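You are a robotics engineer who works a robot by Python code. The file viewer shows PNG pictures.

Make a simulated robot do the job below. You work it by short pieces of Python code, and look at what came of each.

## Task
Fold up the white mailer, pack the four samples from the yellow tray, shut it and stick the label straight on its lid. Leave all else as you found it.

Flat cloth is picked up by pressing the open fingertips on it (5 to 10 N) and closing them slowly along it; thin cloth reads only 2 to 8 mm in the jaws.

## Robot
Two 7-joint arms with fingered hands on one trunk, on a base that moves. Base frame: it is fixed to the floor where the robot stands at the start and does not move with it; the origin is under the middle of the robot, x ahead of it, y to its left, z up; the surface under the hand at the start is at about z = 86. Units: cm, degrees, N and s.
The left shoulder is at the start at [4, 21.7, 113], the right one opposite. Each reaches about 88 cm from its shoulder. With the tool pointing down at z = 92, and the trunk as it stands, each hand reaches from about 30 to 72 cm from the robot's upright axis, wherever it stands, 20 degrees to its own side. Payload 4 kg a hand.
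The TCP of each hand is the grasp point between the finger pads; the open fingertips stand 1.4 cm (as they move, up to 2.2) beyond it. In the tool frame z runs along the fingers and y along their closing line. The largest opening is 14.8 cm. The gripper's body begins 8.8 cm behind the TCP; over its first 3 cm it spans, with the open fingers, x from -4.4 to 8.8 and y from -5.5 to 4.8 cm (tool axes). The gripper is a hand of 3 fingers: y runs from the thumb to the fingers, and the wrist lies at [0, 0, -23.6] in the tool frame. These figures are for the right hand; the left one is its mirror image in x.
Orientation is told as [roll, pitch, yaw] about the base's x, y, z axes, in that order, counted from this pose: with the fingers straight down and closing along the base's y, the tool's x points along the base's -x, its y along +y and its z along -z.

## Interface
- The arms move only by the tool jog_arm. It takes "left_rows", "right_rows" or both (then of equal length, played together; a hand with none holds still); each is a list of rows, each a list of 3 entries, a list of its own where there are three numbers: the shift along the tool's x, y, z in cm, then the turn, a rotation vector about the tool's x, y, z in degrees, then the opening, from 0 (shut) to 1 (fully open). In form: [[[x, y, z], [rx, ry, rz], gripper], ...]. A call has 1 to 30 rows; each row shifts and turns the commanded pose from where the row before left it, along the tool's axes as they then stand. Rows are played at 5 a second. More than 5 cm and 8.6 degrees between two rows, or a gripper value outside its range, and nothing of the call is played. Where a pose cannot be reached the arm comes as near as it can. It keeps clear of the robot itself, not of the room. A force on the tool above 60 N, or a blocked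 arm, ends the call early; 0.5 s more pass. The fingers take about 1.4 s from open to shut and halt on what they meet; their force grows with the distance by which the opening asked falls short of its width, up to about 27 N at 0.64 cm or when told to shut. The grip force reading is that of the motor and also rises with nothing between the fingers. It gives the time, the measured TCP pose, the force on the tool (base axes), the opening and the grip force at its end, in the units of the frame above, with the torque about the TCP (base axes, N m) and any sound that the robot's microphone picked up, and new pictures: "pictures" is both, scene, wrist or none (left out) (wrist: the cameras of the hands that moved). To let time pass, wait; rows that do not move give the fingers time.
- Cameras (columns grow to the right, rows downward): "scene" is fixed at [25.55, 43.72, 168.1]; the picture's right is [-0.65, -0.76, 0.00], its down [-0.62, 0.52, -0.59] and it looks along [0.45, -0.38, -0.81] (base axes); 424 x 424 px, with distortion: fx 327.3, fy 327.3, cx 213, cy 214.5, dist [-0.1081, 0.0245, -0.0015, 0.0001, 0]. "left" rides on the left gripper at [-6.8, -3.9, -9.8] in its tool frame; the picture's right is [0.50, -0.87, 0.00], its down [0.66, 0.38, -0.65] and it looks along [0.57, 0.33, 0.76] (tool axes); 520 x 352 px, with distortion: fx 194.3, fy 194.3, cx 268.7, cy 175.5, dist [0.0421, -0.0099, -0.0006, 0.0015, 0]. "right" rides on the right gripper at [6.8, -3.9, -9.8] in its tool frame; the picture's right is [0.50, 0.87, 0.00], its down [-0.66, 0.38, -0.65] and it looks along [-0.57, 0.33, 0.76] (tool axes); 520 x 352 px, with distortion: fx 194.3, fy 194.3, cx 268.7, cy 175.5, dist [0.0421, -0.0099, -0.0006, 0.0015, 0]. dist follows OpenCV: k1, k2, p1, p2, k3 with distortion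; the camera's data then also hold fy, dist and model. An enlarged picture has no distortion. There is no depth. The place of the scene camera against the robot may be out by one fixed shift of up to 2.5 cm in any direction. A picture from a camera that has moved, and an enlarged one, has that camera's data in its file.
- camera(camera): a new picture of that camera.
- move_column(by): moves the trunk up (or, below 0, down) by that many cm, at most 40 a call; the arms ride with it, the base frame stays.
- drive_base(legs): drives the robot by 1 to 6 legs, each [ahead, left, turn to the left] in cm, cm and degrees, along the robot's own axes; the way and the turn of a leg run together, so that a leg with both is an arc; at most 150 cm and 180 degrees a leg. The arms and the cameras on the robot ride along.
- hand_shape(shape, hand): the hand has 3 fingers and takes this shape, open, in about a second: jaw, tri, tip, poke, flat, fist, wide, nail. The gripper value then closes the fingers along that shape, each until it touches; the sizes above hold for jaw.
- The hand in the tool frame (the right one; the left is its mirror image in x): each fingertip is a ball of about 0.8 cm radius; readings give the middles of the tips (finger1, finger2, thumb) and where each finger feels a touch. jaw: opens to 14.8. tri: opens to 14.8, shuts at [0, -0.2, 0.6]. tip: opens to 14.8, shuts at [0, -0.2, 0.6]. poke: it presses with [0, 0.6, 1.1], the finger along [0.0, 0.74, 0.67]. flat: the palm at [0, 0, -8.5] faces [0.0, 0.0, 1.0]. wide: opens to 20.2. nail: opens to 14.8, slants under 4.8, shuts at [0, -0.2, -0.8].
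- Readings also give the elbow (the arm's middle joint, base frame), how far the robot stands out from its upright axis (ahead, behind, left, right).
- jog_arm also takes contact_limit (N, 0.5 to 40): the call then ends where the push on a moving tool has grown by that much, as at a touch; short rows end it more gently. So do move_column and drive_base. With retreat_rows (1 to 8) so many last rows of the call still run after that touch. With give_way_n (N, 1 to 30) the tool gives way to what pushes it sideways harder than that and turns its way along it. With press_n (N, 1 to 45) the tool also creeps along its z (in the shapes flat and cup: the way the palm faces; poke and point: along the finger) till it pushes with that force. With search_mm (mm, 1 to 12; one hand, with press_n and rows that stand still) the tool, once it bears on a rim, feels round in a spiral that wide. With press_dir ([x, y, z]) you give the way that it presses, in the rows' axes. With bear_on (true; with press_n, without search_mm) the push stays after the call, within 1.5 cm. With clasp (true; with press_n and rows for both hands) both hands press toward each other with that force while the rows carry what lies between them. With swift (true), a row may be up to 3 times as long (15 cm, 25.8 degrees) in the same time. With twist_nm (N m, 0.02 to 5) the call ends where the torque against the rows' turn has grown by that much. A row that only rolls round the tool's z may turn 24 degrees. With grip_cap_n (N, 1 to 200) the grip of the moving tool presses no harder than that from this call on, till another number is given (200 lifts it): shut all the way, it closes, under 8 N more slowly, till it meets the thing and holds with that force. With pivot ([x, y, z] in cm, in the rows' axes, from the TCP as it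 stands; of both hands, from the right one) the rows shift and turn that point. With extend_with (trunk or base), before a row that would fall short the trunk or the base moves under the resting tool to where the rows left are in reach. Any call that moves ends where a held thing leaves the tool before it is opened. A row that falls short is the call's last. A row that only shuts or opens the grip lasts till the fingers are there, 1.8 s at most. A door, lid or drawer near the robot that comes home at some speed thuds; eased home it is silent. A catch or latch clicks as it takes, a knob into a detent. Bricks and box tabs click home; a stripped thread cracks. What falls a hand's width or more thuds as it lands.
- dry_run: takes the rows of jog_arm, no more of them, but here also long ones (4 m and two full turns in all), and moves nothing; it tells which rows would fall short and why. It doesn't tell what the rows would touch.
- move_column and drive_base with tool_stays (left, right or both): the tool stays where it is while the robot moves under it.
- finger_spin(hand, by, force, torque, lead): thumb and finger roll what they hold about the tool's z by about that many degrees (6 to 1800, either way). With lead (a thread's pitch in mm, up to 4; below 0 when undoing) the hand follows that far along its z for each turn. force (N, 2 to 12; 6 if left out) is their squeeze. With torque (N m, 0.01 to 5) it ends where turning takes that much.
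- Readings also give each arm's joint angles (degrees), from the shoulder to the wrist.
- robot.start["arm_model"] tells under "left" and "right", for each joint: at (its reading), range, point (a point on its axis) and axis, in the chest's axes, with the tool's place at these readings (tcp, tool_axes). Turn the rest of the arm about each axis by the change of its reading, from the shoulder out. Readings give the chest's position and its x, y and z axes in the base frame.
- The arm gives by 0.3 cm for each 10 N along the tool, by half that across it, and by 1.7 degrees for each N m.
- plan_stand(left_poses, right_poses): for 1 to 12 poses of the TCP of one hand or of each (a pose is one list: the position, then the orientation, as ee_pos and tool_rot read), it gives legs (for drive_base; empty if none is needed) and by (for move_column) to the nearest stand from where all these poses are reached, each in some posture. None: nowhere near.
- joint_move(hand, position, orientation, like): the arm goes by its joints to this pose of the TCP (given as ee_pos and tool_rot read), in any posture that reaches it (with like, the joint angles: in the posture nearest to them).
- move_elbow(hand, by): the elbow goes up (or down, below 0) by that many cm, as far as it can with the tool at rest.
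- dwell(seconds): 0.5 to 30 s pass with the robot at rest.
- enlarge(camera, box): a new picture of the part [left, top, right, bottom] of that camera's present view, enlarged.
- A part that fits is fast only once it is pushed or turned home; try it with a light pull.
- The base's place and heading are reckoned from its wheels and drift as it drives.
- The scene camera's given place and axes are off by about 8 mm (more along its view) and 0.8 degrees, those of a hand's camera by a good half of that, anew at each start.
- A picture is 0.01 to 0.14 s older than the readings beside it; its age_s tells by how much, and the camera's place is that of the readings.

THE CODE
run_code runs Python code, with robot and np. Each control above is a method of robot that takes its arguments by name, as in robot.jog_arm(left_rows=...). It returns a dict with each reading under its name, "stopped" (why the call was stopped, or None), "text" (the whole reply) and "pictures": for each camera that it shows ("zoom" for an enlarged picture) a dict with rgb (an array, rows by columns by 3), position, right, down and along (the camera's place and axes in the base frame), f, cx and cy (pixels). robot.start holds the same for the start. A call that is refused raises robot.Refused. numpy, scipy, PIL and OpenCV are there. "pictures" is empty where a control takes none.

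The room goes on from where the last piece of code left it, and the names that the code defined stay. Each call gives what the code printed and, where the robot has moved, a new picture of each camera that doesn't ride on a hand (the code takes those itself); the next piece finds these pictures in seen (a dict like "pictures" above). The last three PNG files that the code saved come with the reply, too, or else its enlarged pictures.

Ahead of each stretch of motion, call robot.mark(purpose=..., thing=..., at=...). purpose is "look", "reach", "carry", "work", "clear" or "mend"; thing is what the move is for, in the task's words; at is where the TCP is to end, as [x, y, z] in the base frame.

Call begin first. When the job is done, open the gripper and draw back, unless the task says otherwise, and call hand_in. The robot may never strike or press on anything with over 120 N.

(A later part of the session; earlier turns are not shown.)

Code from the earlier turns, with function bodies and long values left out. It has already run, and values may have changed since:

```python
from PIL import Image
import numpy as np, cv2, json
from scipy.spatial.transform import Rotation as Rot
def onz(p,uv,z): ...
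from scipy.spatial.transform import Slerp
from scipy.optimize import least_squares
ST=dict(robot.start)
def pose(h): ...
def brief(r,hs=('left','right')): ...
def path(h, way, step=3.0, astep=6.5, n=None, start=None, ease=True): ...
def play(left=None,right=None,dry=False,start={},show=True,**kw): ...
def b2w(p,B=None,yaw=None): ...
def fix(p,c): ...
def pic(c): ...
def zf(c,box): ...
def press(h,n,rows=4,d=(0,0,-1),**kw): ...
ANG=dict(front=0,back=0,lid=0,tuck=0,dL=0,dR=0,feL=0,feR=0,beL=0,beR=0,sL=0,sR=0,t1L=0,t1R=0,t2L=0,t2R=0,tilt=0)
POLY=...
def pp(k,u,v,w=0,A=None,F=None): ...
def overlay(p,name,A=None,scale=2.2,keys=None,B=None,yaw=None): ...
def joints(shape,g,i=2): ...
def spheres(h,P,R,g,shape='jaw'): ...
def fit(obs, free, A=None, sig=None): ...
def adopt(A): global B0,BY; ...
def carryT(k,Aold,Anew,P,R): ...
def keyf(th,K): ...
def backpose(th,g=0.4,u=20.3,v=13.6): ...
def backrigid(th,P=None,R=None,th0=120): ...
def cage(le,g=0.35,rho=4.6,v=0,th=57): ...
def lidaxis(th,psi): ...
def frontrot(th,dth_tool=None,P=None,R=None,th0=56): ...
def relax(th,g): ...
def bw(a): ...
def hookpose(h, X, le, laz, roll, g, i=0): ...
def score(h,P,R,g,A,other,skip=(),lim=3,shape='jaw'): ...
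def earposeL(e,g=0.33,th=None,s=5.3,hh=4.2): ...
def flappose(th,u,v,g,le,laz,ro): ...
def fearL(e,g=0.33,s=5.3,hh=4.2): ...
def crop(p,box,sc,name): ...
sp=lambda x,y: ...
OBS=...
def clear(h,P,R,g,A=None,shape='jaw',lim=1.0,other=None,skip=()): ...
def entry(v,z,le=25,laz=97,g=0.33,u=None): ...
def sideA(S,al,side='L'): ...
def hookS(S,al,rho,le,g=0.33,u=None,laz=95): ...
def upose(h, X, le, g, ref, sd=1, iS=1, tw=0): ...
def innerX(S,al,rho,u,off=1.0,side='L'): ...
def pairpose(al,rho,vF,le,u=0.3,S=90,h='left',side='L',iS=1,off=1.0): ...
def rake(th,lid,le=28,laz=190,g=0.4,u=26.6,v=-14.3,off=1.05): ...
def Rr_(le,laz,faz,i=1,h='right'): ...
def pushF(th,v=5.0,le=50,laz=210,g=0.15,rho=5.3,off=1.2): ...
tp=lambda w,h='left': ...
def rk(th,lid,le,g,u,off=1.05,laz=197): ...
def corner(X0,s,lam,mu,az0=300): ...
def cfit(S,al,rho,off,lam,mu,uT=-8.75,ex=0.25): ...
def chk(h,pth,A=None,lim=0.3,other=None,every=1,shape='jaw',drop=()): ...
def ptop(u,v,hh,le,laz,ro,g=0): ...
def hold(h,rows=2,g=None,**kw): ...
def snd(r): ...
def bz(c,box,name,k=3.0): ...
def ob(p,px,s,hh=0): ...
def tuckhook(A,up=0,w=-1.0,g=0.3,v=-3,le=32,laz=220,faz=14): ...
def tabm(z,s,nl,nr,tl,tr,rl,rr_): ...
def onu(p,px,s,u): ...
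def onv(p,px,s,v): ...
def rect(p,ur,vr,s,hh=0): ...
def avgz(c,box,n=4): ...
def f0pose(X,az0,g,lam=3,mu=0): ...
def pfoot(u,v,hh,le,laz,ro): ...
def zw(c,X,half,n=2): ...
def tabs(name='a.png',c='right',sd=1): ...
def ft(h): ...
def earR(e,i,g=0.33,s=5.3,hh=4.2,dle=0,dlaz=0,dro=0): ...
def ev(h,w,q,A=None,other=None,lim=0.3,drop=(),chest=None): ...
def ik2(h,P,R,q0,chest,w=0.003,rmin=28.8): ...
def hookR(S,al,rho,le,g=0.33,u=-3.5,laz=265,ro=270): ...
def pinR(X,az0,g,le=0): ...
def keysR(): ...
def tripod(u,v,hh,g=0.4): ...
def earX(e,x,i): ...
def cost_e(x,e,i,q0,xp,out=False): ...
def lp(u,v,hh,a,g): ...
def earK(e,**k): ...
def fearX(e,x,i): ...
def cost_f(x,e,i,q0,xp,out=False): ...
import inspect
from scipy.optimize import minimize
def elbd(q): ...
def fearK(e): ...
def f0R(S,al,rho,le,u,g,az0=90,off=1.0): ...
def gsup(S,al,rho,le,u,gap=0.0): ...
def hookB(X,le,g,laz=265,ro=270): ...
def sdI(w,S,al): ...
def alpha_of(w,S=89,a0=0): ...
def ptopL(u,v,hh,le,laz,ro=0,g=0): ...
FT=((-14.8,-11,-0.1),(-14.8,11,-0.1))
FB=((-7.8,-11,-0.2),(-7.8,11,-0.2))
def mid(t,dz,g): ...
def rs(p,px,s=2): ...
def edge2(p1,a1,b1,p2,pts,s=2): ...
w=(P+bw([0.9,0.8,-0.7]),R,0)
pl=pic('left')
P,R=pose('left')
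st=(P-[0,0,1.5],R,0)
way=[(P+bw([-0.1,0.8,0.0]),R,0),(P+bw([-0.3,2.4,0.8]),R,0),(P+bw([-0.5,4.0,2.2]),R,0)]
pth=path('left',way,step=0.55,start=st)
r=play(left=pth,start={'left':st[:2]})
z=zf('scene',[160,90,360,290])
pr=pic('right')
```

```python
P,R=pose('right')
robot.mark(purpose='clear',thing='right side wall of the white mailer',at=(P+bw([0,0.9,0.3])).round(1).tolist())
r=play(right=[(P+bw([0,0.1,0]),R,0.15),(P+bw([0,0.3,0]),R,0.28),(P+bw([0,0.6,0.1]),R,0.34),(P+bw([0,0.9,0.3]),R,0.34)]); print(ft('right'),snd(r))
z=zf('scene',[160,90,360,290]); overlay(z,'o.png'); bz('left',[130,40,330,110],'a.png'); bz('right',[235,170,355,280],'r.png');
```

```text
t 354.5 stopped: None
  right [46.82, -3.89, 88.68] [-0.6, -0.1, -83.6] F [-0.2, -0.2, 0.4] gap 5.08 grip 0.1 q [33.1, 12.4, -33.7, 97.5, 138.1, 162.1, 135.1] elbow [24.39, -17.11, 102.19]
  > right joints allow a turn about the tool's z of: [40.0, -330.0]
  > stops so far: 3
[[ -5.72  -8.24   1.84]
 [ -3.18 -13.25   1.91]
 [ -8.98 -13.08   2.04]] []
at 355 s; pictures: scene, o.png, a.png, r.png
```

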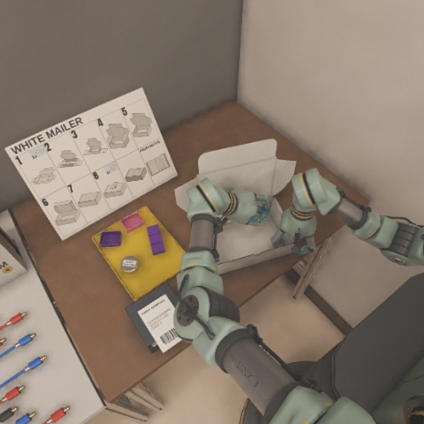

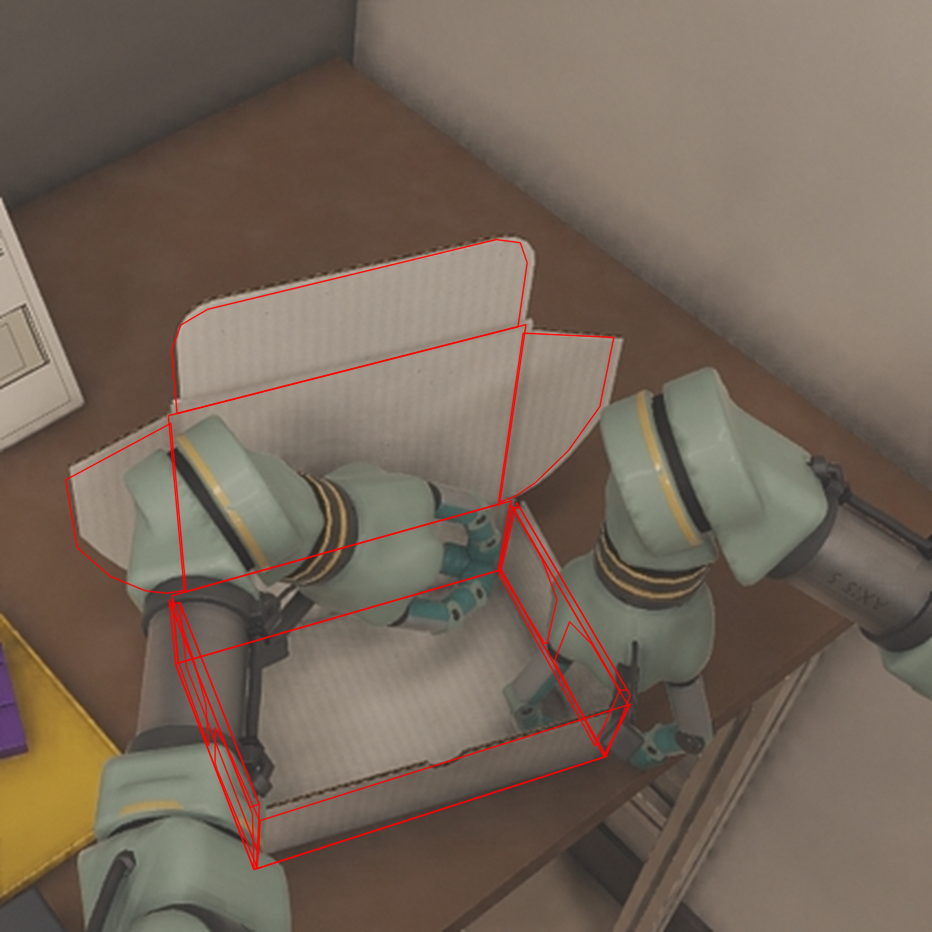

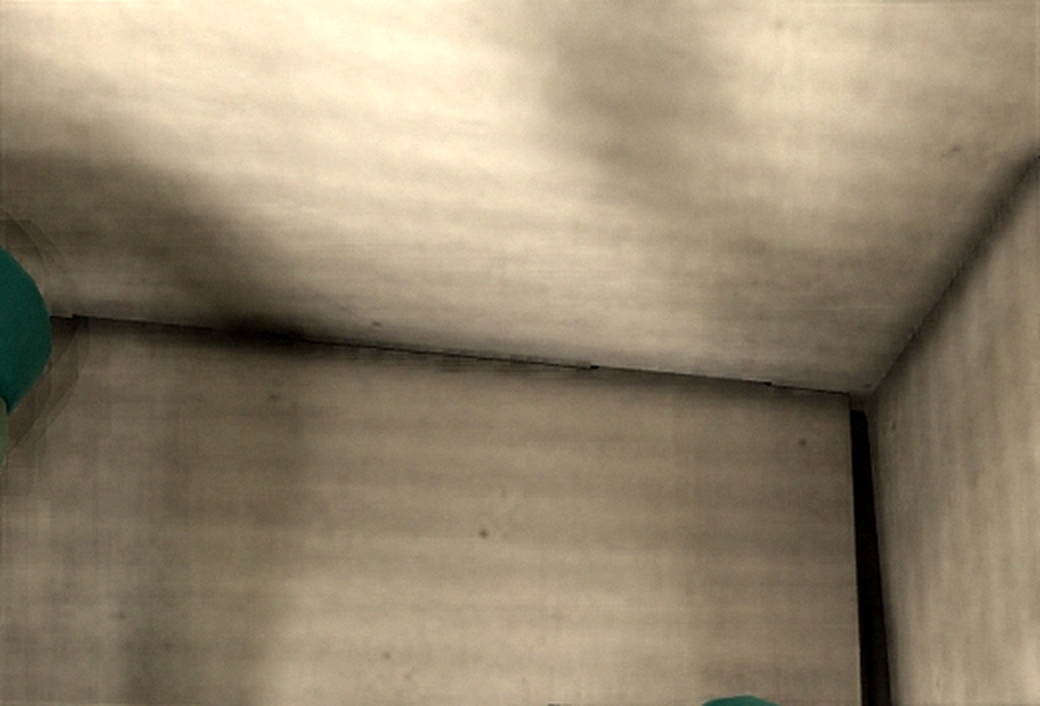

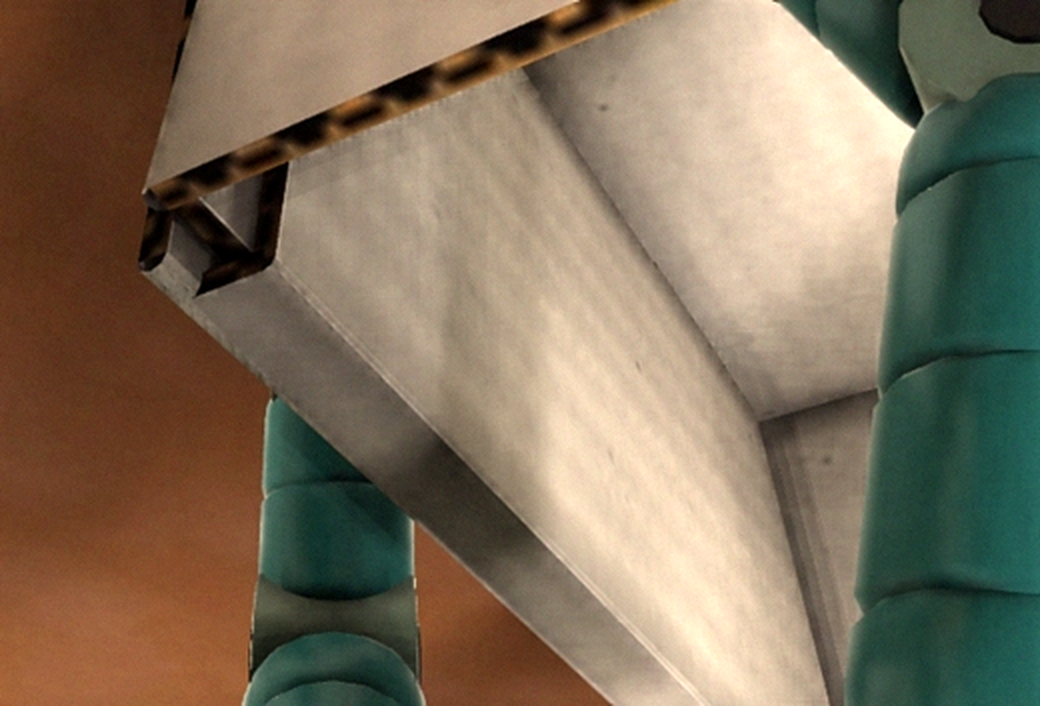

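```python
zt=avgz('scene',[85,195,195,305],4); zt['rgb']=zt['rgb'].astype(np.uint8); Image.fromarray(zt['rgb']).resize((1060,1060),Image.LANCZOS).save('a.png')
zu=avgz('scene',[95,205,170,280],4); zu['rgb']=zu['rgb'].astype(np.uint8); Image.fromarray(zu['rgb']).resize((1060,1060),Image.LANCZOS).save('b.png')
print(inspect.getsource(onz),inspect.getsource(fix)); print(OBS)
```

```text
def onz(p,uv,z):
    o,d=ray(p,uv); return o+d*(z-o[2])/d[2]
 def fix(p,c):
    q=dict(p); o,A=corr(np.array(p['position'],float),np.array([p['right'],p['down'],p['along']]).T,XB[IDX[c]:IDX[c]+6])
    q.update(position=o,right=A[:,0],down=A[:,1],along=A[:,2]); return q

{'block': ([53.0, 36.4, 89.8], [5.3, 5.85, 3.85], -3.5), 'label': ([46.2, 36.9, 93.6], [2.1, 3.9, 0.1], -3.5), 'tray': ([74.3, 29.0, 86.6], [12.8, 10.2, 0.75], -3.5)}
at 355 s; pictures: a.png, b.png
```

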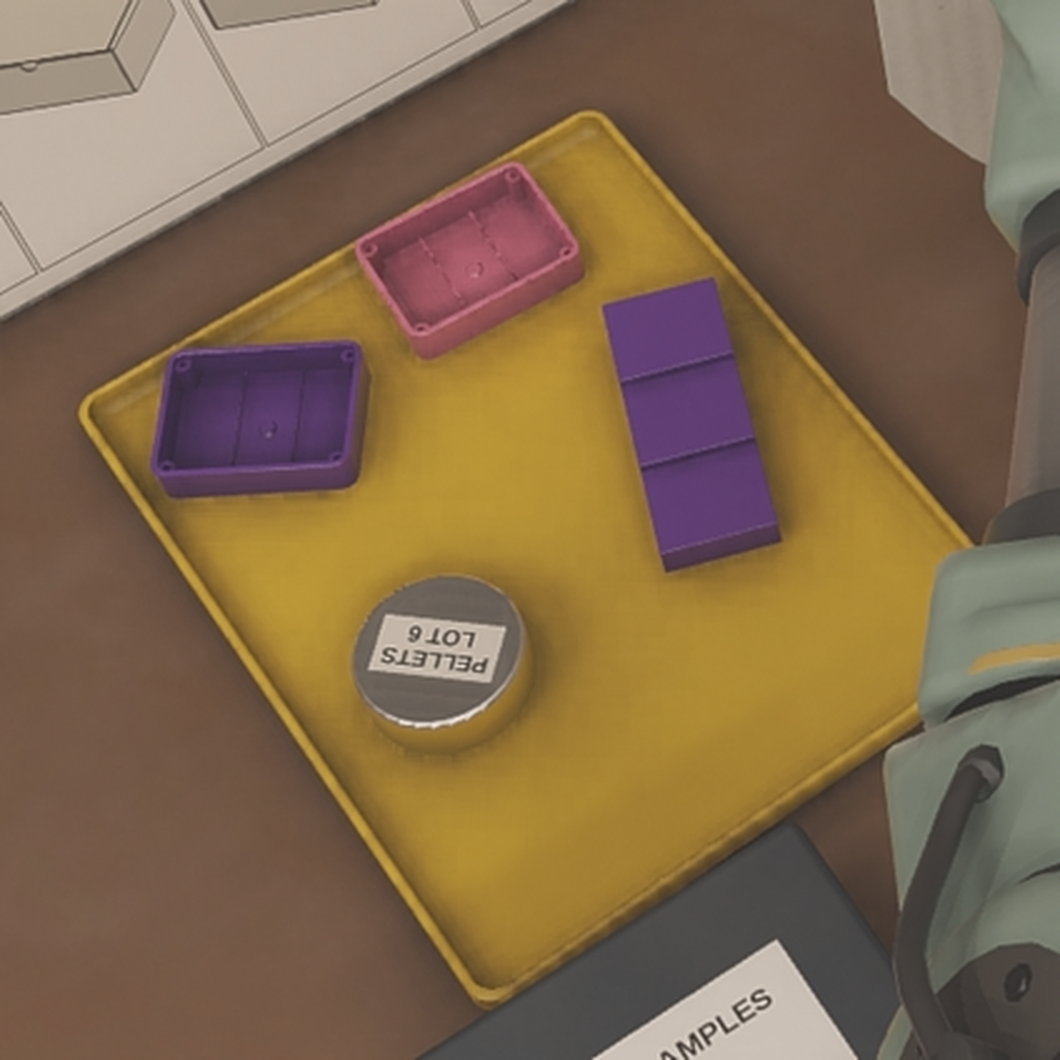

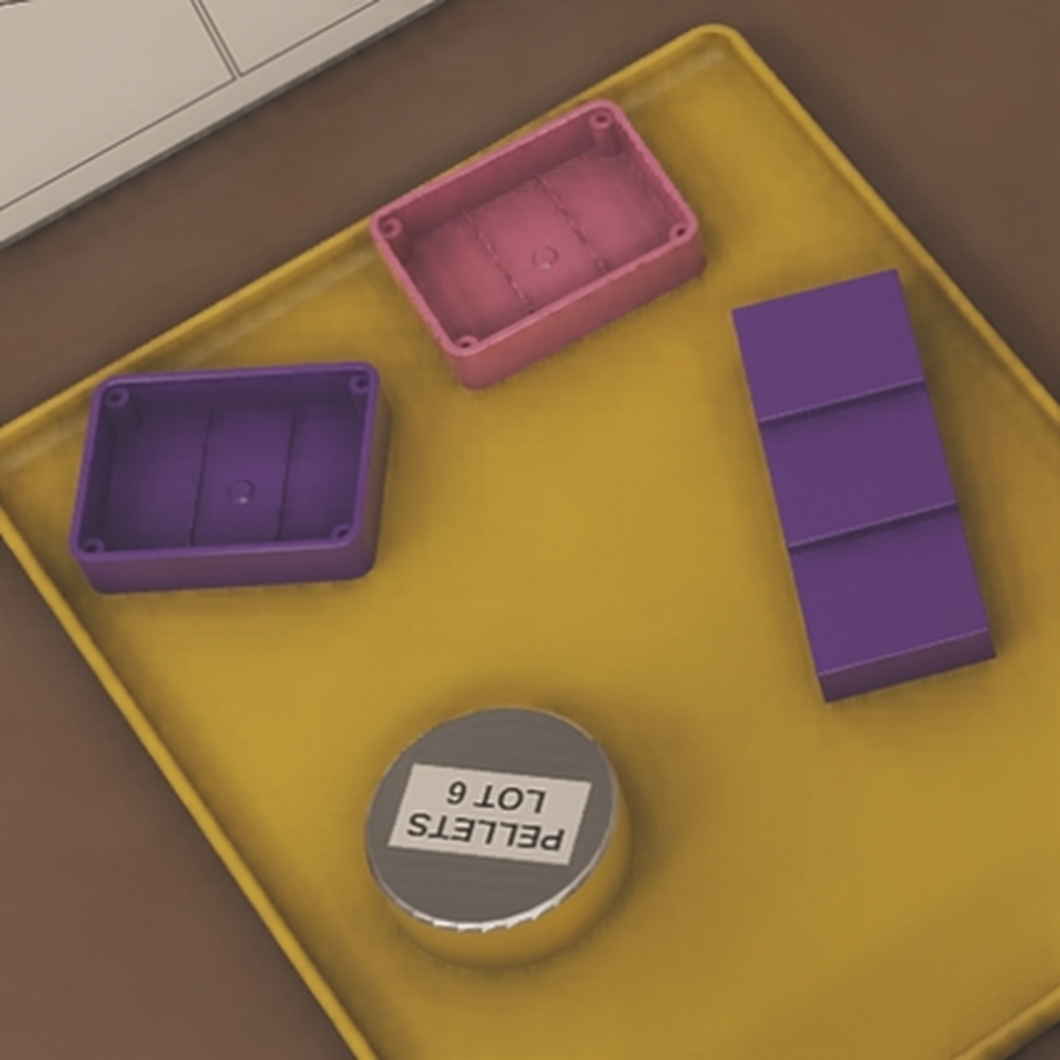

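```python
def oz(p,px,z,s=2.5): return onz(p,((px[0]+.5)/s-.5,(px[1]+.5)/s-.5),z)
def height(p,top,bot,z0=86.2,s=2.5):
    B=oz(p,bot,z0,s); o,d=rs(p,top,s); t=((B-o)[:2]@d[:2])/(d[:2]@d[:2]); X=o+t*d; return round(X[2]-z0,2),round(np.linalg.norm((X-B)[:2]),2)
print('pink',height(zu,(460,360),(472,394)),height(zu,(703,228),(710,272)))
print('purple',height(zu,(68,561),(90,595)),height(zu,(358,547),(372,579)))
print('step',height(zu,(819,675),(827,703)),height(zu,(989,628),(996,657)))
print('tin',height(zu,(480,932),(495,968)))
def rectinfo(pts,z):
    Q=np.array([oz(zu,q,z) for q in pts]); e=np.roll(Q,-1,0)-Q; print(Q.mean(0).round(2),np.linalg.norm(e,axis=1).round(2),np.degrees(np.arctan2(e[:,1],e[:,0])).round(1)); return Q
Qp=rectinfo([(367,217),(608,95),(703,228),(460,360)],88.3)
Qv=rectinfo([(95,377),(380,362),(358,547),(68,561)],88.2)
for zz in (88.3,88.7): rectinfo([(733,312),(897,269),(923,380),(757,420)],zz)
rectinfo([(762,430),(925,390),(955,505),(789,546)],88.1); Qs=rectinfo([(792,555),(958,514),(989,628),(819,675)],87.6)
el=[(365,850),(378,790),(430,730),(510,707),(580,730),(619,790),(605,860),(550,912),(480,932),(405,910)]
T=np.array([oz(zu,q,88.3) for q in el]); s=least_squares(lambda x:np.hypot(T[:,0]-x[0],T[:,1]-x[1])-x[2],[71,35,2.5]); print(s.x.round(2),np.abs(s.fun).max().round(2))
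print('tray',[oz(zt,q,87.3).round(1) for q in((78,408),(595,105),(482,1008))])
```

```text
pink (np.float64(1.31), np.float64(0.02)) (np.float64(1.61), np.float64(0.12))
purple (np.float64(1.42), np.float64(0.06)) (np.float64(1.28), np.float64(0.01))
step (np.float64(1.15), np.float64(0.01)) (np.float64(1.19), np.float64(0.0))
tin (np.float64(1.55), np.float64(0.03))
[82.52 25.96 88.3 ] [5.75 4.36 5.78 4.49] [-95.5 175.2  85.7  -5.2]
[81.58 34.02 88.2 ] [5.92 4.53 5.86 4.49] [-126.5  143.7   53.1  -35.5]
[75.88 22.91 88.3 ] [3.54 2.94 3.5  2.83] [-112.   156.1   66.3  -23.2]
[75.62 23.02 88.7 ] [3.52 2.92 3.48 2.82] [-112.   156.1   66.3  -23.2]
[73.07 24.09 88.1 ] [3.44 2.95 3.45 2.94] [-113.4  157.3   66.4  -22.7]
[70.45 25.18 87.6 ] [3.46 2.84 3.51 2.94] [-113.7  157.8   67.9  -23.1]
[70.83 34.17  2.46] 0.04
tray [array([85.8, 38.1, 87.3]), array([85.5, 19.5, 87.3]), array([61.4, 38.9, 87.3])]
at 355 s; pictures: none, as the robot has not moved
```

```python
ANG.update(sR=90,t1R=88,t2R=92)
z=avgz('scene',[160,90,360,290],3); z['rgb']=z['rgb'].astype(np.uint8); overlay(z,'o.png',scale=2.5,keys=[]+['base'])
pl=pic('left'); overlay(pl,'l.png',scale=2); pr=pic('right'); overlay(pr,'r.png',scale=2)
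print(POLY['tuck'])
```

```text
[[ 29.8 -10.3]
 [ 34.3 -10.3]
 [ 35.8  -9.7]
 [ 36.4  -8.2]
 [ 36.4   8.2]
 [ 35.8   9.7]
 [ 34.3  10.3]
 [ 29.8  10.3]]
at 355 s; pictures: o.png, l.png, r.png
```

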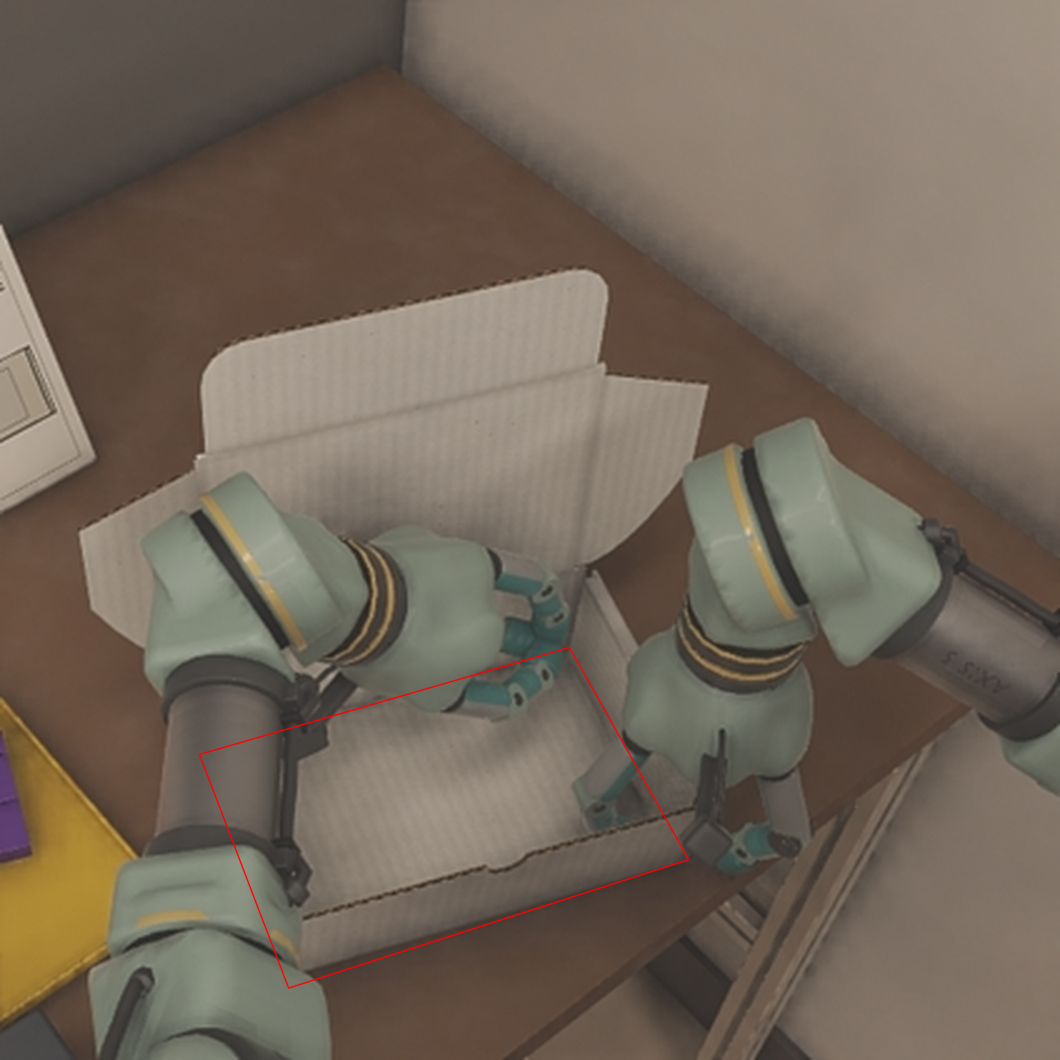

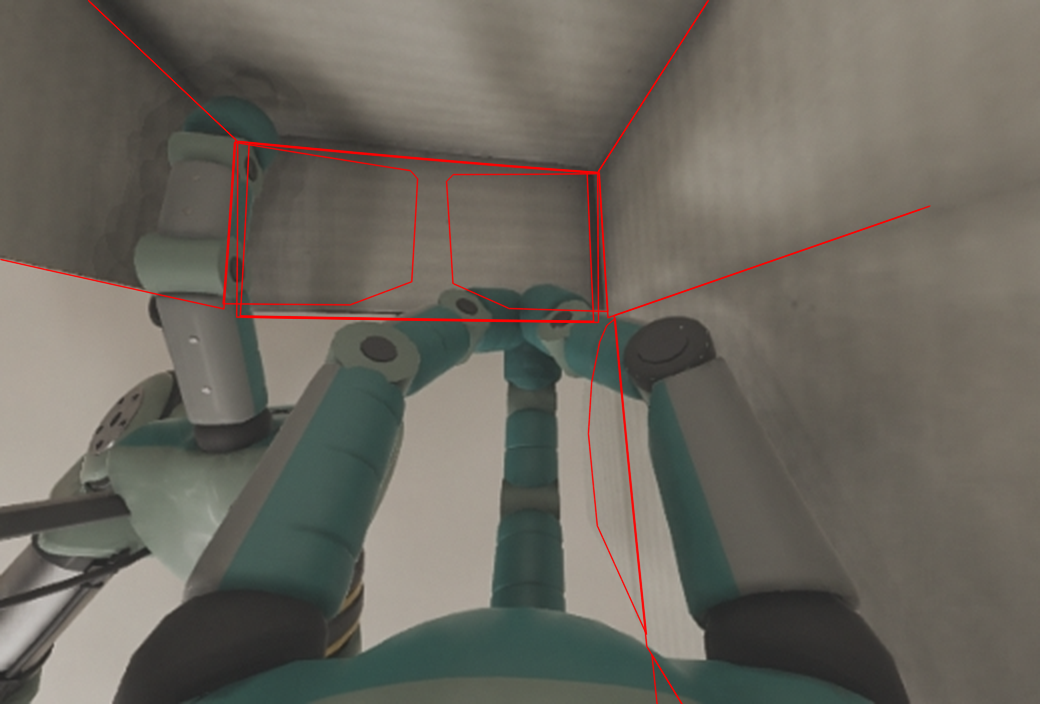

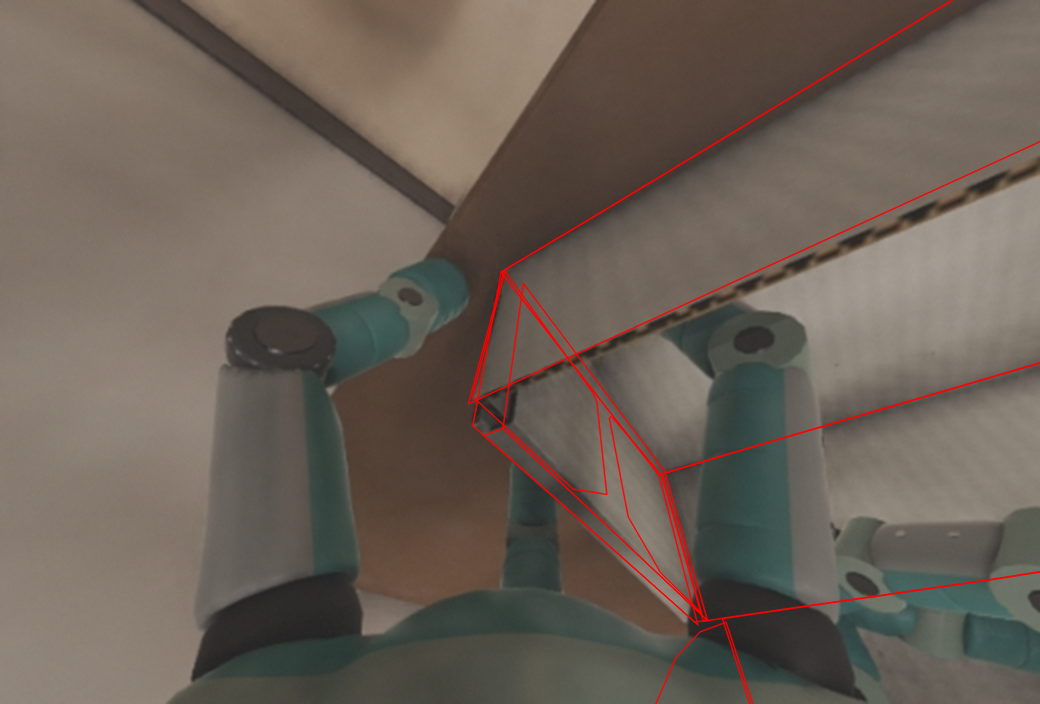

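```python
obs=[(z,2.5,'dL',(27.02,16.95),(79,532)),(z,2.5,'dR',(27.02,-16.95),(709,384)),(z,2.5,'lid',(29.8,10.8),(197,457)),(z,2.5,'lid',(29.8,-10.8),(606,364))]
obs+=[(z,2.5,'front',FT,p) for p in((305,917),(480,868),(690,811))]+[(z,2.5,'front',FB,p) for p in((305,968),(660,862))]+[(z,2.5,'tR',(7.38,-19.4,-0.2),(592,574))]
BF=((7.8,-11),(7.8,11))
obs+=[(pr,2,'front',(-14.8,-11.67,-0.1),(478,401)),(pr,2,'front',(-7.8,-11.67,-0.2),(505,270)),(pr,2,'front',FT,(1035,165)),(pr,2,'base',BF,(830,428)),(pr,2,'base',BF,(1035,368)),(pl,2,'front',FT,(0,257)),(pl,2,'base',BF,(700,8)),(pl,2,'back',((14.9,-11),(14.9,11)),(1030,183))]
A2=fit(obs,['dx','dy','dyaw','front','back','lid']); adopt(A2); print(ANG)
for g in (0,0.2,0.5): print(g,joints('jaw',g).round(2).tolist())
```

```text
{'dx': (0.39, 0.0), 'dy': (-0.35, 0.0), 'dyaw': (-1.83, 0.2), 'front': (86.11, 0.6), 'back': (89.61, 2.4), 'lid': (-5.51, 3.8)} max err 0.39
B0 [56.91  4.4  86.18] yaw -22.8
{'front': 86.11, 'back': 89.61, 'lid': -5.51, 'tuck': 0, 'dL': 0, 'dR': 0, 'feL': 88, 'feR': 90, 'beL': 88, 'beR': 90, 'sL': 89, 'sR': 90, 't1L': 85, 't1R': 88, 't2L': 95, 't2R': 92, 'tilt': 0}
0 [[4.0, -8.8], [4.86, -3.58], [2.7, -0.4], [0.8, 0.6]]
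0.2 [[4.0, -8.8], [5.22, -3.8], [3.87, -0.85], [2.28, 0.6]]
0.5 [[4.0, -8.8], [6.11, -4.14], [5.44, -1.33], [4.5, 0.6]]
at 355 s; pictures: none, as the robot has not moved
```

```python
ANG.update(back=87,lid=-2.4)
ch=np.array(ST['chest position'],float); print(ch)
def flapX(h,side,phi,x,i,A=None):
    le,laz,ro,g,a,w=x; sd=1 if side=='L' else -1
    return hookpose(h,pp('d'+side,14.9+a,sd*(10.7+w),-1.05,{**(A or {}),'d'+side:phi}),le,laz,ro,g,i)
wH=tripod(-1.5,0.5,0.9,0.5); OH=spheres('left',*wH); print(tp(wH),clear('left',*wH,lim=2.5))
q0=np.array(ST['right_joint angles'],float)
for ro in (0,90,180):
    print(ro,tp(flapX('right','R',0,[50,258,ro,0.4,7.5,5.3],2),'right'))
for i in range(3):
  for phi,x in ((0,[50,258,90,.4,7.5,5.3]),(90,[58,262,110,.5,8,5.3]),(140,[63,268,180,.5,8.5,5.3]),(140,[63,268,120,.5,10,5.3])):
    w=flapX('right','R',phi,x,i); best=None
    for j7 in (-120,-40,40,120):
        q,e=ik2('right',w[0],w[1],np.r_[q0[:6],j7],ch)
        if best is None or e<best[1]-0.01: best=(q,e)
    print(i,phi,x[2],best[0].round(0),round(best[1],2),(w[0]-23.6*w[1][:,2]).round(0),clear('right',*w,A={'dR':phi},lim=0.4,other=OH))
```

```text
[  1.86  13.16 130.86]
[[-5.4, 2.8, 0.9], [-1.5, -4.0, 0.9], [2.4, 2.8, 0.9]] {'f0-base': 1.0, 'tip0-base': 0.1, 'f1-base': 1.0, 'tip1-base': 0.1, 'f2-base': 1.0, 'tip2-base': 0.1, 'f0-front': 0.5, 'tip0-front': 1.5, 'f0-table': 1.2, 'tip0-table': 0.3, 'f1-table': 1.2, 'tip1-table': 0.3, 'f2-table': 1.2, 'tip2-table': 0.3}
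0 [[15.8, -15.0, 16.8], [14.9, -19.1, 11.8], [9.8, -15.8, 14.3]]
90 [[12.3, -20.1, 10.0], [5.9, -18.7, 10.0], [9.8, -15.8, 14.3]]
180 [[3.9, -16.7, 11.8], [4.7, -12.6, 16.8], [9.8, -15.8, 14.3]]
0 0 90 [ 40.   1.  46.  86. 134. 162.  87.] 0.0 [ 48. -31. 113.] {'f0-dR': -0.5, 'tip0-dR': -0.0}
0 90 110 [ 28.  -3.  40. 101. 152. 162. 116.] 0.0 [ 43. -26. 111.] {'tip0-dR': -0.0}
0 140 180 [  29.   -6.   32.  102.  162.  157. -163.] 0.0 [ 45. -22. 113.] {'f0-dR': 0.2, 'tip0-dR': -0.0, 'f2-hand': -0.5, 'tip2-hand': -0.4}
0 140 120 [ 32.  -5.  39.  94. 153. 162. 124.] 0.0 [ 47. -24. 111.] {'f0-dR': 0.3, 'tip0-dR': -0.0}
1 0 90 [ 40.   1.  46.  86. 134. 162. -33.] 0.0 [ 48. -31. 113.] {'f1-dR': -0.5, 'tip1-dR': -0.0}
1 90 110 [ 28.  -3.  40. 101. 152. 162.  -4.] 0.0 [ 43. -26. 111.] {'tip1-dR': -0.0}
1 140 180 [ 30.  -7.  34. 101. 156. 162.  71.] 0.0 [ 45. -22. 113.] {'f1-dR': 0.2, 'tip1-dR': -0.0, 'f0-hand': -0.5, 'tip0-hand': -0.4}
1 140 120 [ 32.  -5.  39.  94. 153. 162.   4.] 0.0 [ 47. -24. 111.] {'f1-dR': 0.3, 'tip1-dR': -0.0}
2 0 90 [  34.    8.   35.   86.  162.  145. -129.] 0.0 [ 48. -31. 113.] {'f2-dR': -0.5, 'tip2-dR': -0.0}
2 90 110 [  27.   -2.   38.  101.  157.  158. -119.] 0.0 [ 43. -26. 111.] {'tip2-dR': -0.0}
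2 140 180 [ 29.  -6.  32. 102. 162. 157. -43.] 0.0 [ 45. -22. 113.] {'f2-dR': 0.2, 'tip2-dR': -0.0, 'f1-hand': -0.5, 'tip1-hand': -0.4}
2 140 120 [  32.   -5.   38.   94.  155.  160. -114.] 0.0 [ 47. -24. 111.] {'f2-dR': 0.3, 'tip2-dR': -0.0}
at 355 s; pictures: none, as the robot has not moved
```

```python
wH=tripod(-1.0,1.0,0.9,0.48); OH=spheres('left',*wH)
def cost_d(x,phi,i,q0,xp,xt,h='right',side='R',other=None,chest=None,out=False):
    w=flapX(h,side,phi,x,i); k='d'+side; pen=0; cc={}
    for A in ({k:phi},):
        c=clear(h,*w,A=A,lim=0.8,other=other); cc=c
        for kk,v in c.items():
            if kk=='tip%d-%s'%(i,k): continue
            lim=0.15 if kk=='f%d-%s'%(i,k) else 0.8
            pen+=max(lim-v,0)**2
    q,er=ik2(h,w[0],w[1],q0,chest); wy=(w[0]-23.6*w[1][:,2])[1]
    J=pen*4+er**2+max(-30.5-wy,0)**2+0.3*np.sum(((x-xp)/[20,25,60,0.25,2,1])**2)+np.sum(((x-xt[0])*xt[1])**2)
    return (J,q,er,c) if out else J
T={0:([50,262,105,.45,6.8,5.3],[.02,.03,.02,3,1.5,4]),25:([52,262,100,.47,6.8,5.3],[.02,.03,.02,3,1.5,4]),55:([55,264,85,.5,7.3,5.3],[.02,.03,.02,3,1,4]),85:([58,266,55,.55,8,5.3],[.03,.03,.02,3,.7,4]),110:([62,268,20,.55,8.8,5.3],[.04,.05,.04,4,.7,4]),135:([64,270,0,.5,9,5.3],[.06,.1,.08,4,.7,4])}
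KD=[];q=np.r_[q0[:6],90];xp=np.array(T[0][0],float)
for phi,xt in T.items():
    xt=(np.array(xt[0],float),np.array(xt[1]))
    s=minimize(lambda y:cost_d(y*[10,10,20,.1,1,.5],phi,0,q,xp,xt,other=OH,chest=ch),xt[0]/[10,10,20,.1,1,.5],method='Powell',options=dict(maxfev=220,xtol=0.05,ftol=0.02))
    x=s.x*[10,10,20,.1,1,.5]; J,q,er,c=cost_d(x,phi,0,q,xp,xt,other=OH,chest=ch,out=True); xp=x; KD.append([phi,*x]); w=flapX('right','R',phi,x,0)
    print(phi,x.round(2),round(J,2),q.round(0),round(er,2),(w[0]-23.6*w[1][:,2]).round(0),tp(w,'right'),c)
```

```text
0 [ 41.56 265.74 112.54   0.45   6.8    5.3 ] 0.14 [ 36.   9.  29.  85. 143. 162. 116.] 0.0 [ 50. -30. 115.] [[9.8, -15.8, 13.6], [10.3, -21.2, 8.9], [3.9, -18.7, 10.7]] {'f0-dR': 0.1, 'tip0-dR': -0.0}
25 [ 45.09 263.12 102.18   0.46   6.8    5.3 ] 0.05 [ 32.   8.  32.  91. 147. 162. 108.] 0.0 [ 47. -30. 114.] [[7.5, -15.8, 13.8], [9.1, -20.9, 8.9], [2.1, -19.0, 10.0]] {'f0-dR': 0.1, 'tip0-dR': -0.0}
55 [ 48.55 263.69  87.96   0.49   7.27   5.3 ] 0.07 [ 31.   6.  33.  93. 150. 162.  95.] 0.0 [ 46. -29. 113.] [[5.1, -14.5, 14.5], [8.6, -19.2, 9.7], [1.0, -18.5, 9.5]] {'f0-dR': 0.2, 'tip0-dR': -0.0}
85 [ 53.71 265.2   60.68   0.53   7.9    5.3 ] 0.16 [ 32.   5.  33.  89. 161. 153.  75.] 0.0 [ 48. -29. 112.] [[3.7, -12.1, 15.3], [10.5, -15.1, 11.9], [3.2, -16.9, 8.7]] {'f0-dR': 0.5, 'tip0-dR': -0.0}
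110 [ 59.35 267.55  22.01   0.54   8.68   5.3 ] 0.22 [ 39.   2.  35.  82. 162. 150.  35.] 0.0 [ 51. -28. 113.] [[3.6, -9.8, 16.1], [11.9, -9.5, 17.1], [8.6, -13.4, 10.4]] {'tip0-dR': -0.0}
135 [ 63.2  269.89   0.28   0.51   8.96   5.3 ] 0.07 [ 43.  -0.  37.  76. 162. 148.  13.] 0.0 [ 54. -26. 113.] [[4.5, -7.6, 16.3], [11.4, -5.9, 19.8], [11.3, -9.4, 12.7]] {'tip0-dR': -0.0}
at 355 s; pictures: none, as the robot has not moved
```

```python
gD=0.52
KD=np.array([[-9,41,266,113,gD,6.8,5.2],[0,41.5,265.7,112.5,gD,6.8,5.2],[25,45,263,102,gD,6.8,5.2],[55,48.5,263.7,88,gD,7.3,5.1],[85,53.7,265,60,gD,7.9,4.8],[110,59.3,267.5,22,gD,8.6,4.5],[137,63,270,0,gD,8.8,4.4]])
def dK(phi): return flapX('right','R',phi,np.array(keyf(phi,KD)),0)
for phi in range(-9,138,10):
    w=dK(phi); print(phi,(w[0]-23.6*w[1][:,2]).round(0),clear('right',*w,A={'dR':max(phi,0)},lim=0.9,other=OH))
PR,RR=pose('right'); PL,RL=pose('left')
def hookF(X,le,laz,ro,g,h='right',i=0): return hookpose(h,b2w(X),le,laz,ro,g,i)
wayR=[(PR+[0,0,3.5],RR,0.36),hookF([-4.6,-8.6,10.0],8,268,92,0.42),hookF([0,-13.5,12.5],22,266,100,0.5),hookF([5.5,-18.0,13.4],32,266,108,gD),hookF([9.2,-18.4,13.5],34,266,112,gD),hookF([10.8,-17.2,13.5],38,266,113,gD),dK(-9)]
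pR=path('right',wayR,step=2.4); print(len(pR))
def slerpw(a,b,t): return (1-t)*a[0]+t*b[0],Slerp([0,1],Rot.from_matrix([a[1],b[1]]))(t).as_matrix(),(1-t)*a[2]+t*b[2]
wH0=(wH[0]+[0,0,0.6],wH[1],wH[2])
m=slerpw((PL,RL,0),wH0,0.55); wayL=[(np.r_[m[0][:2],PL[2]-1.0],m[1],0.3),(wH0[0]+[0,0,2.5],wH0[1],0.48),wH0]
pL=path('left',wayL,n=len(pR))
for i,(a,b) in enumerate(zip(pL,pR)):
    c1={k:v for k,v in clear('left',*a,lim=0.6,other=spheres('right',*b)).items() if k.split('-')[1] not in('base','table')}; c2=clear('right',*b,lim=0.6)
    print(i,(b[0]-23.6*b[1][:,2]).round(0),c1,c2)
r=play(left=pL,right=pR,dry=True)
pS=path('right',[dK(p) for p in (0,12,25,40,55,70,85,98,110,124,137)],step=1.0,astep=6.5,start=dK(-9)); print(len(pS))
r=play(right=pR[::3]+pR[-1:]+pS,dry=True)
```

```text
-9 [ 50. -30. 115.] {'f0-dR': 0.8, 'tip0-dR': 0.8}
1 [ 49. -30. 115.] {'f0-dR': 0.0, 'tip0-dR': -0.0}
11 [ 48. -30. 115.] {'f0-dR': 0.0, 'tip0-dR': -0.0}
21 [ 47. -30. 114.] {'f0-dR': 0.1, 'tip0-dR': -0.0}
31 [ 47. -30. 114.] {'f0-dR': 0.1, 'tip0-dR': -0.0}
41 [ 46. -30. 114.] {'f0-dR': 0.2, 'tip0-dR': -0.0}
51 [ 46. -30. 113.] {'f0-dR': 0.2, 'tip0-dR': -0.0}
61 [ 46. -29. 113.] {'f0-dR': 0.3, 'tip0-dR': -0.0}
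71 [ 47. -29. 113.] {'f0-dR': 0.3, 'tip0-dR': -0.0}
81 [ 48. -29. 113.] {'f0-dR': 0.4, 'tip0-dR': -0.0}
91 [ 49. -29. 112.] {'f0-dR': 0.5, 'tip0-dR': -0.0}
101 [ 50. -28. 113.] {'f0-dR': 0.7, 'tip0-dR': -0.0}
111 [ 52. -28. 113.] {'f0-dR': 0.8, 'tip0-dR': -0.0}
121 [ 53. -27. 113.] {'tip0-dR': -0.0}
131 [ 54. -27. 113.] {'tip0-dR': -0.0}
16
0 [ 47.  -4. 113.] {} {'tip1-sR': 0.5}
1 [ 47.  -4. 115.] {} {'tip1-sR': 0.5}
2 [ 47.  -4. 116.] {} {'tip1-sR': 0.6}
3 [ 47.  -6. 118.] {} {}
4 [ 46.  -8. 119.] {} {}
5 [ 46. -11. 120.] {} {}
6 [ 46. -15. 120.] {} {}
7 [ 45. -19. 120.] {} {}
8 [ 45. -23. 119.] {} {}
9 [ 46. -26. 118.] {} {}
10 [ 46. -28. 118.] {} {}
11 [ 48. -30. 118.] {} {}
12 [ 49. -31. 117.] {} {}
13 [ 50. -31. 116.] {} {}
14 [ 50. -31. 116.] {} {}
15 [ 50. -30. 115.] {} {}
every row is in reach
left fingertips at the last pose, as now bent (base frame): [[55.9, 6.0, 87.7], [56.3, 5.1, 87.5], [56.8, 5.8, 87.7]]
right fingertips at the last pose, as now bent (base frame): [[59.6, -14.8, 99.0], [58.4, -18.8, 95.4], [54.2, -15.0, 96.8]]
24
every row is in reach
right fingertips at the last pose, as now bent (base frame): [[59.7, -5.7, 102.4], [64.7, -6.4, 104.9], [63.7, -8.9, 99.8]]
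at 355 s; pictures: scene
```

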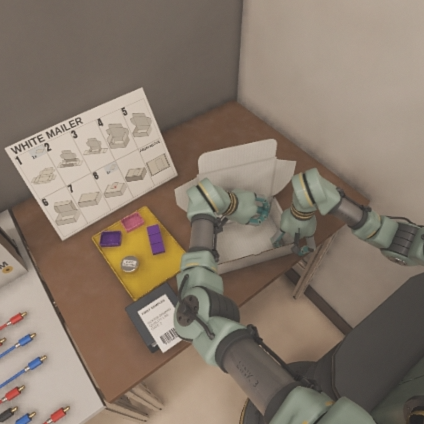

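```python
robot.mark(purpose='reach',thing='right dust flap of the white mailer',at=pR[-1][0].round(1).tolist())
r=play(left=pL,right=pR); print(ft('left'),ft('right'))
if not r['stopped']:
    robot.mark(purpose='work',thing='white mailer, held down by its floor',at=wH[0].round(1).tolist())
    r=press('left',25,rows=6,bear_on=True); print(ft('left'))
z=zf('scene',[160,90,360,290]); overlay(z,'o.png'); pr=pic('right'); overlay(pr,'r.png',scale=2)
```

```text
t 358.3 stopped: None
  left [56.65, 5.74, 88.22] [-0.1, 0.0, 97.3] F [0.1, -1.3, 0.1] gap 6.98 grip 0.0 q [69.6, 1.2, -89.4, 57.3, -136.2, 94.6, 42.1] elbow [41.31, 28.85, 118.02]
  right [57.32, -16.4, 97.59] [6.1, 40.8, -107.5] F [0.4, -1.3, -0.2] gap 7.53 grip 0.0 q [39.4, 8.1, 21.0, 79.5, 155.4, 150.4, 127.7] elbow [27.52, -17.36, 105.11]
  > left joints allow a turn about the tool's z of: [220.0, -140.0]
  > right joints allow a turn about the tool's z of: [60.0, -300.0]
  > stops so far: 3
[[-4.53  3.23  1.44]
 [-0.77 -3.15  1.37]
 [ 2.98  3.28  1.42]] [[ 10.5  -15.63  13.62]
 [ 11.11 -21.6    8.56]
 [  3.85 -18.75  10.59]]
t 359.8 stopped: None
  left [56.67, 5.65, 87.66] [-0.1, 0.1, 97.3] F [-1.8, 2.0, 26.1] gap 7.11 grip 0.0 q [69.0, 0.2, -89.3, 54.4, -135.8, 93.5, 40.8] elbow [41.15, 28.34, 118.13]
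  > left_mean force: [-0.79, 1.16, 16.15]
  > left_still pressing with: 25
  > left_touch: [[-3.8, 2.17, 1.41], [3.69, 2.11, 1.35], [-0.1, -4.72, 1.39]]
  > right_mean force: [0.19, -0.12, 0.03]
  > left joints allow a turn about the tool's z of: [220.0, -140.0]
  > stops so far: 3
[[-4.53  3.25  0.96]
 [-0.76 -3.23  0.93]
 [ 3.03  3.2   0.86]]
at 360 s; pictures: scene, o.png, r.png
```

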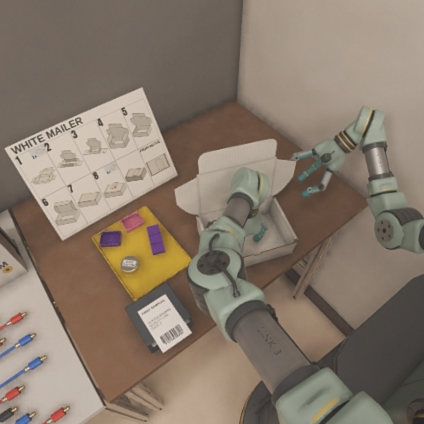

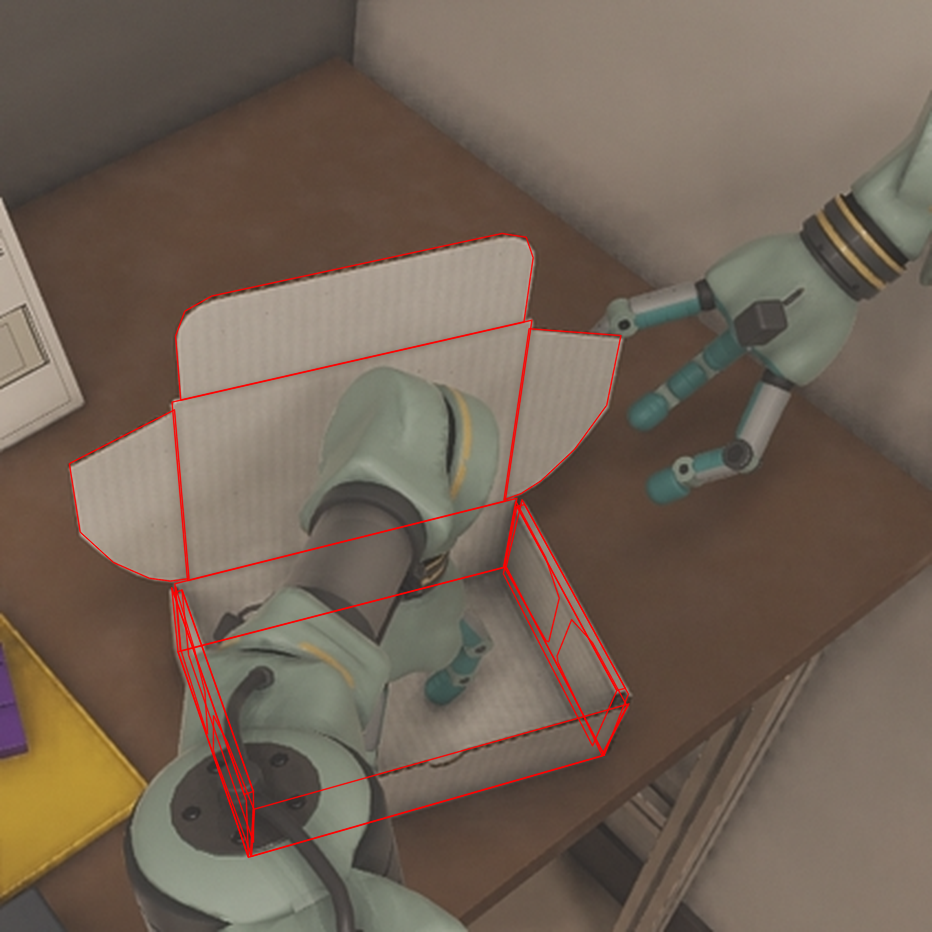

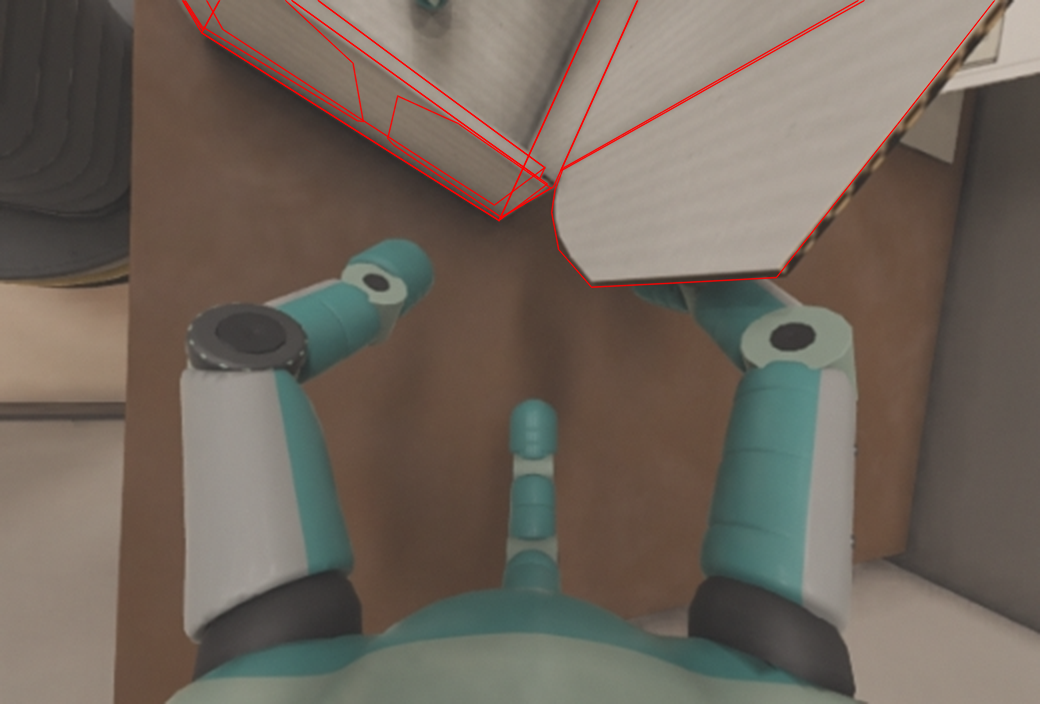

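```python
pS=path('right',[dK(p) for p in (0,12,25,40,55,70)],step=0.9,astep=6.5); print(len(pS))
robot.mark(purpose='work',thing='right dust flap of the white mailer',at=dK(137)[0].round(1).tolist())
r=play(right=pS); print(ft('right'))
z=zf('scene',[160,90,360,290]); overlay(z,'o.png',A={'dR':70}); pr=pic('right'); overlay(pr,'r.png',scale=2,A={'dR':70})
```

```text
10
t 362.4 stopped: None
  right [55.6, -13.23, 97.76] [42.1, 32.7, -59.7] F [1.0, -4.5, -2.0] gap 7.52 grip 0.2 q [34.7, 2.2, 28.6, 86.3, 159.1, 150.4, 88.5] elbow [25.51, -13.74, 102.61]
  > left_still pressing with: 25
  > left_touch: [[-3.88, 2.06, 1.47], [3.9, 1.97, 1.49], -]
  > right_touch: [[4.61, 1.78, 1.17], -, -]
  > right joints allow a turn about the tool's z of: [100.0, -260.0]
  > stops so far: 3
[[  4.52 -13.55  14.5 ]
 [ 10.11 -17.45  10.4 ]
 [  2.27 -18.06   8.59]]
at 363 s; pictures: scene, o.png, r.png
```

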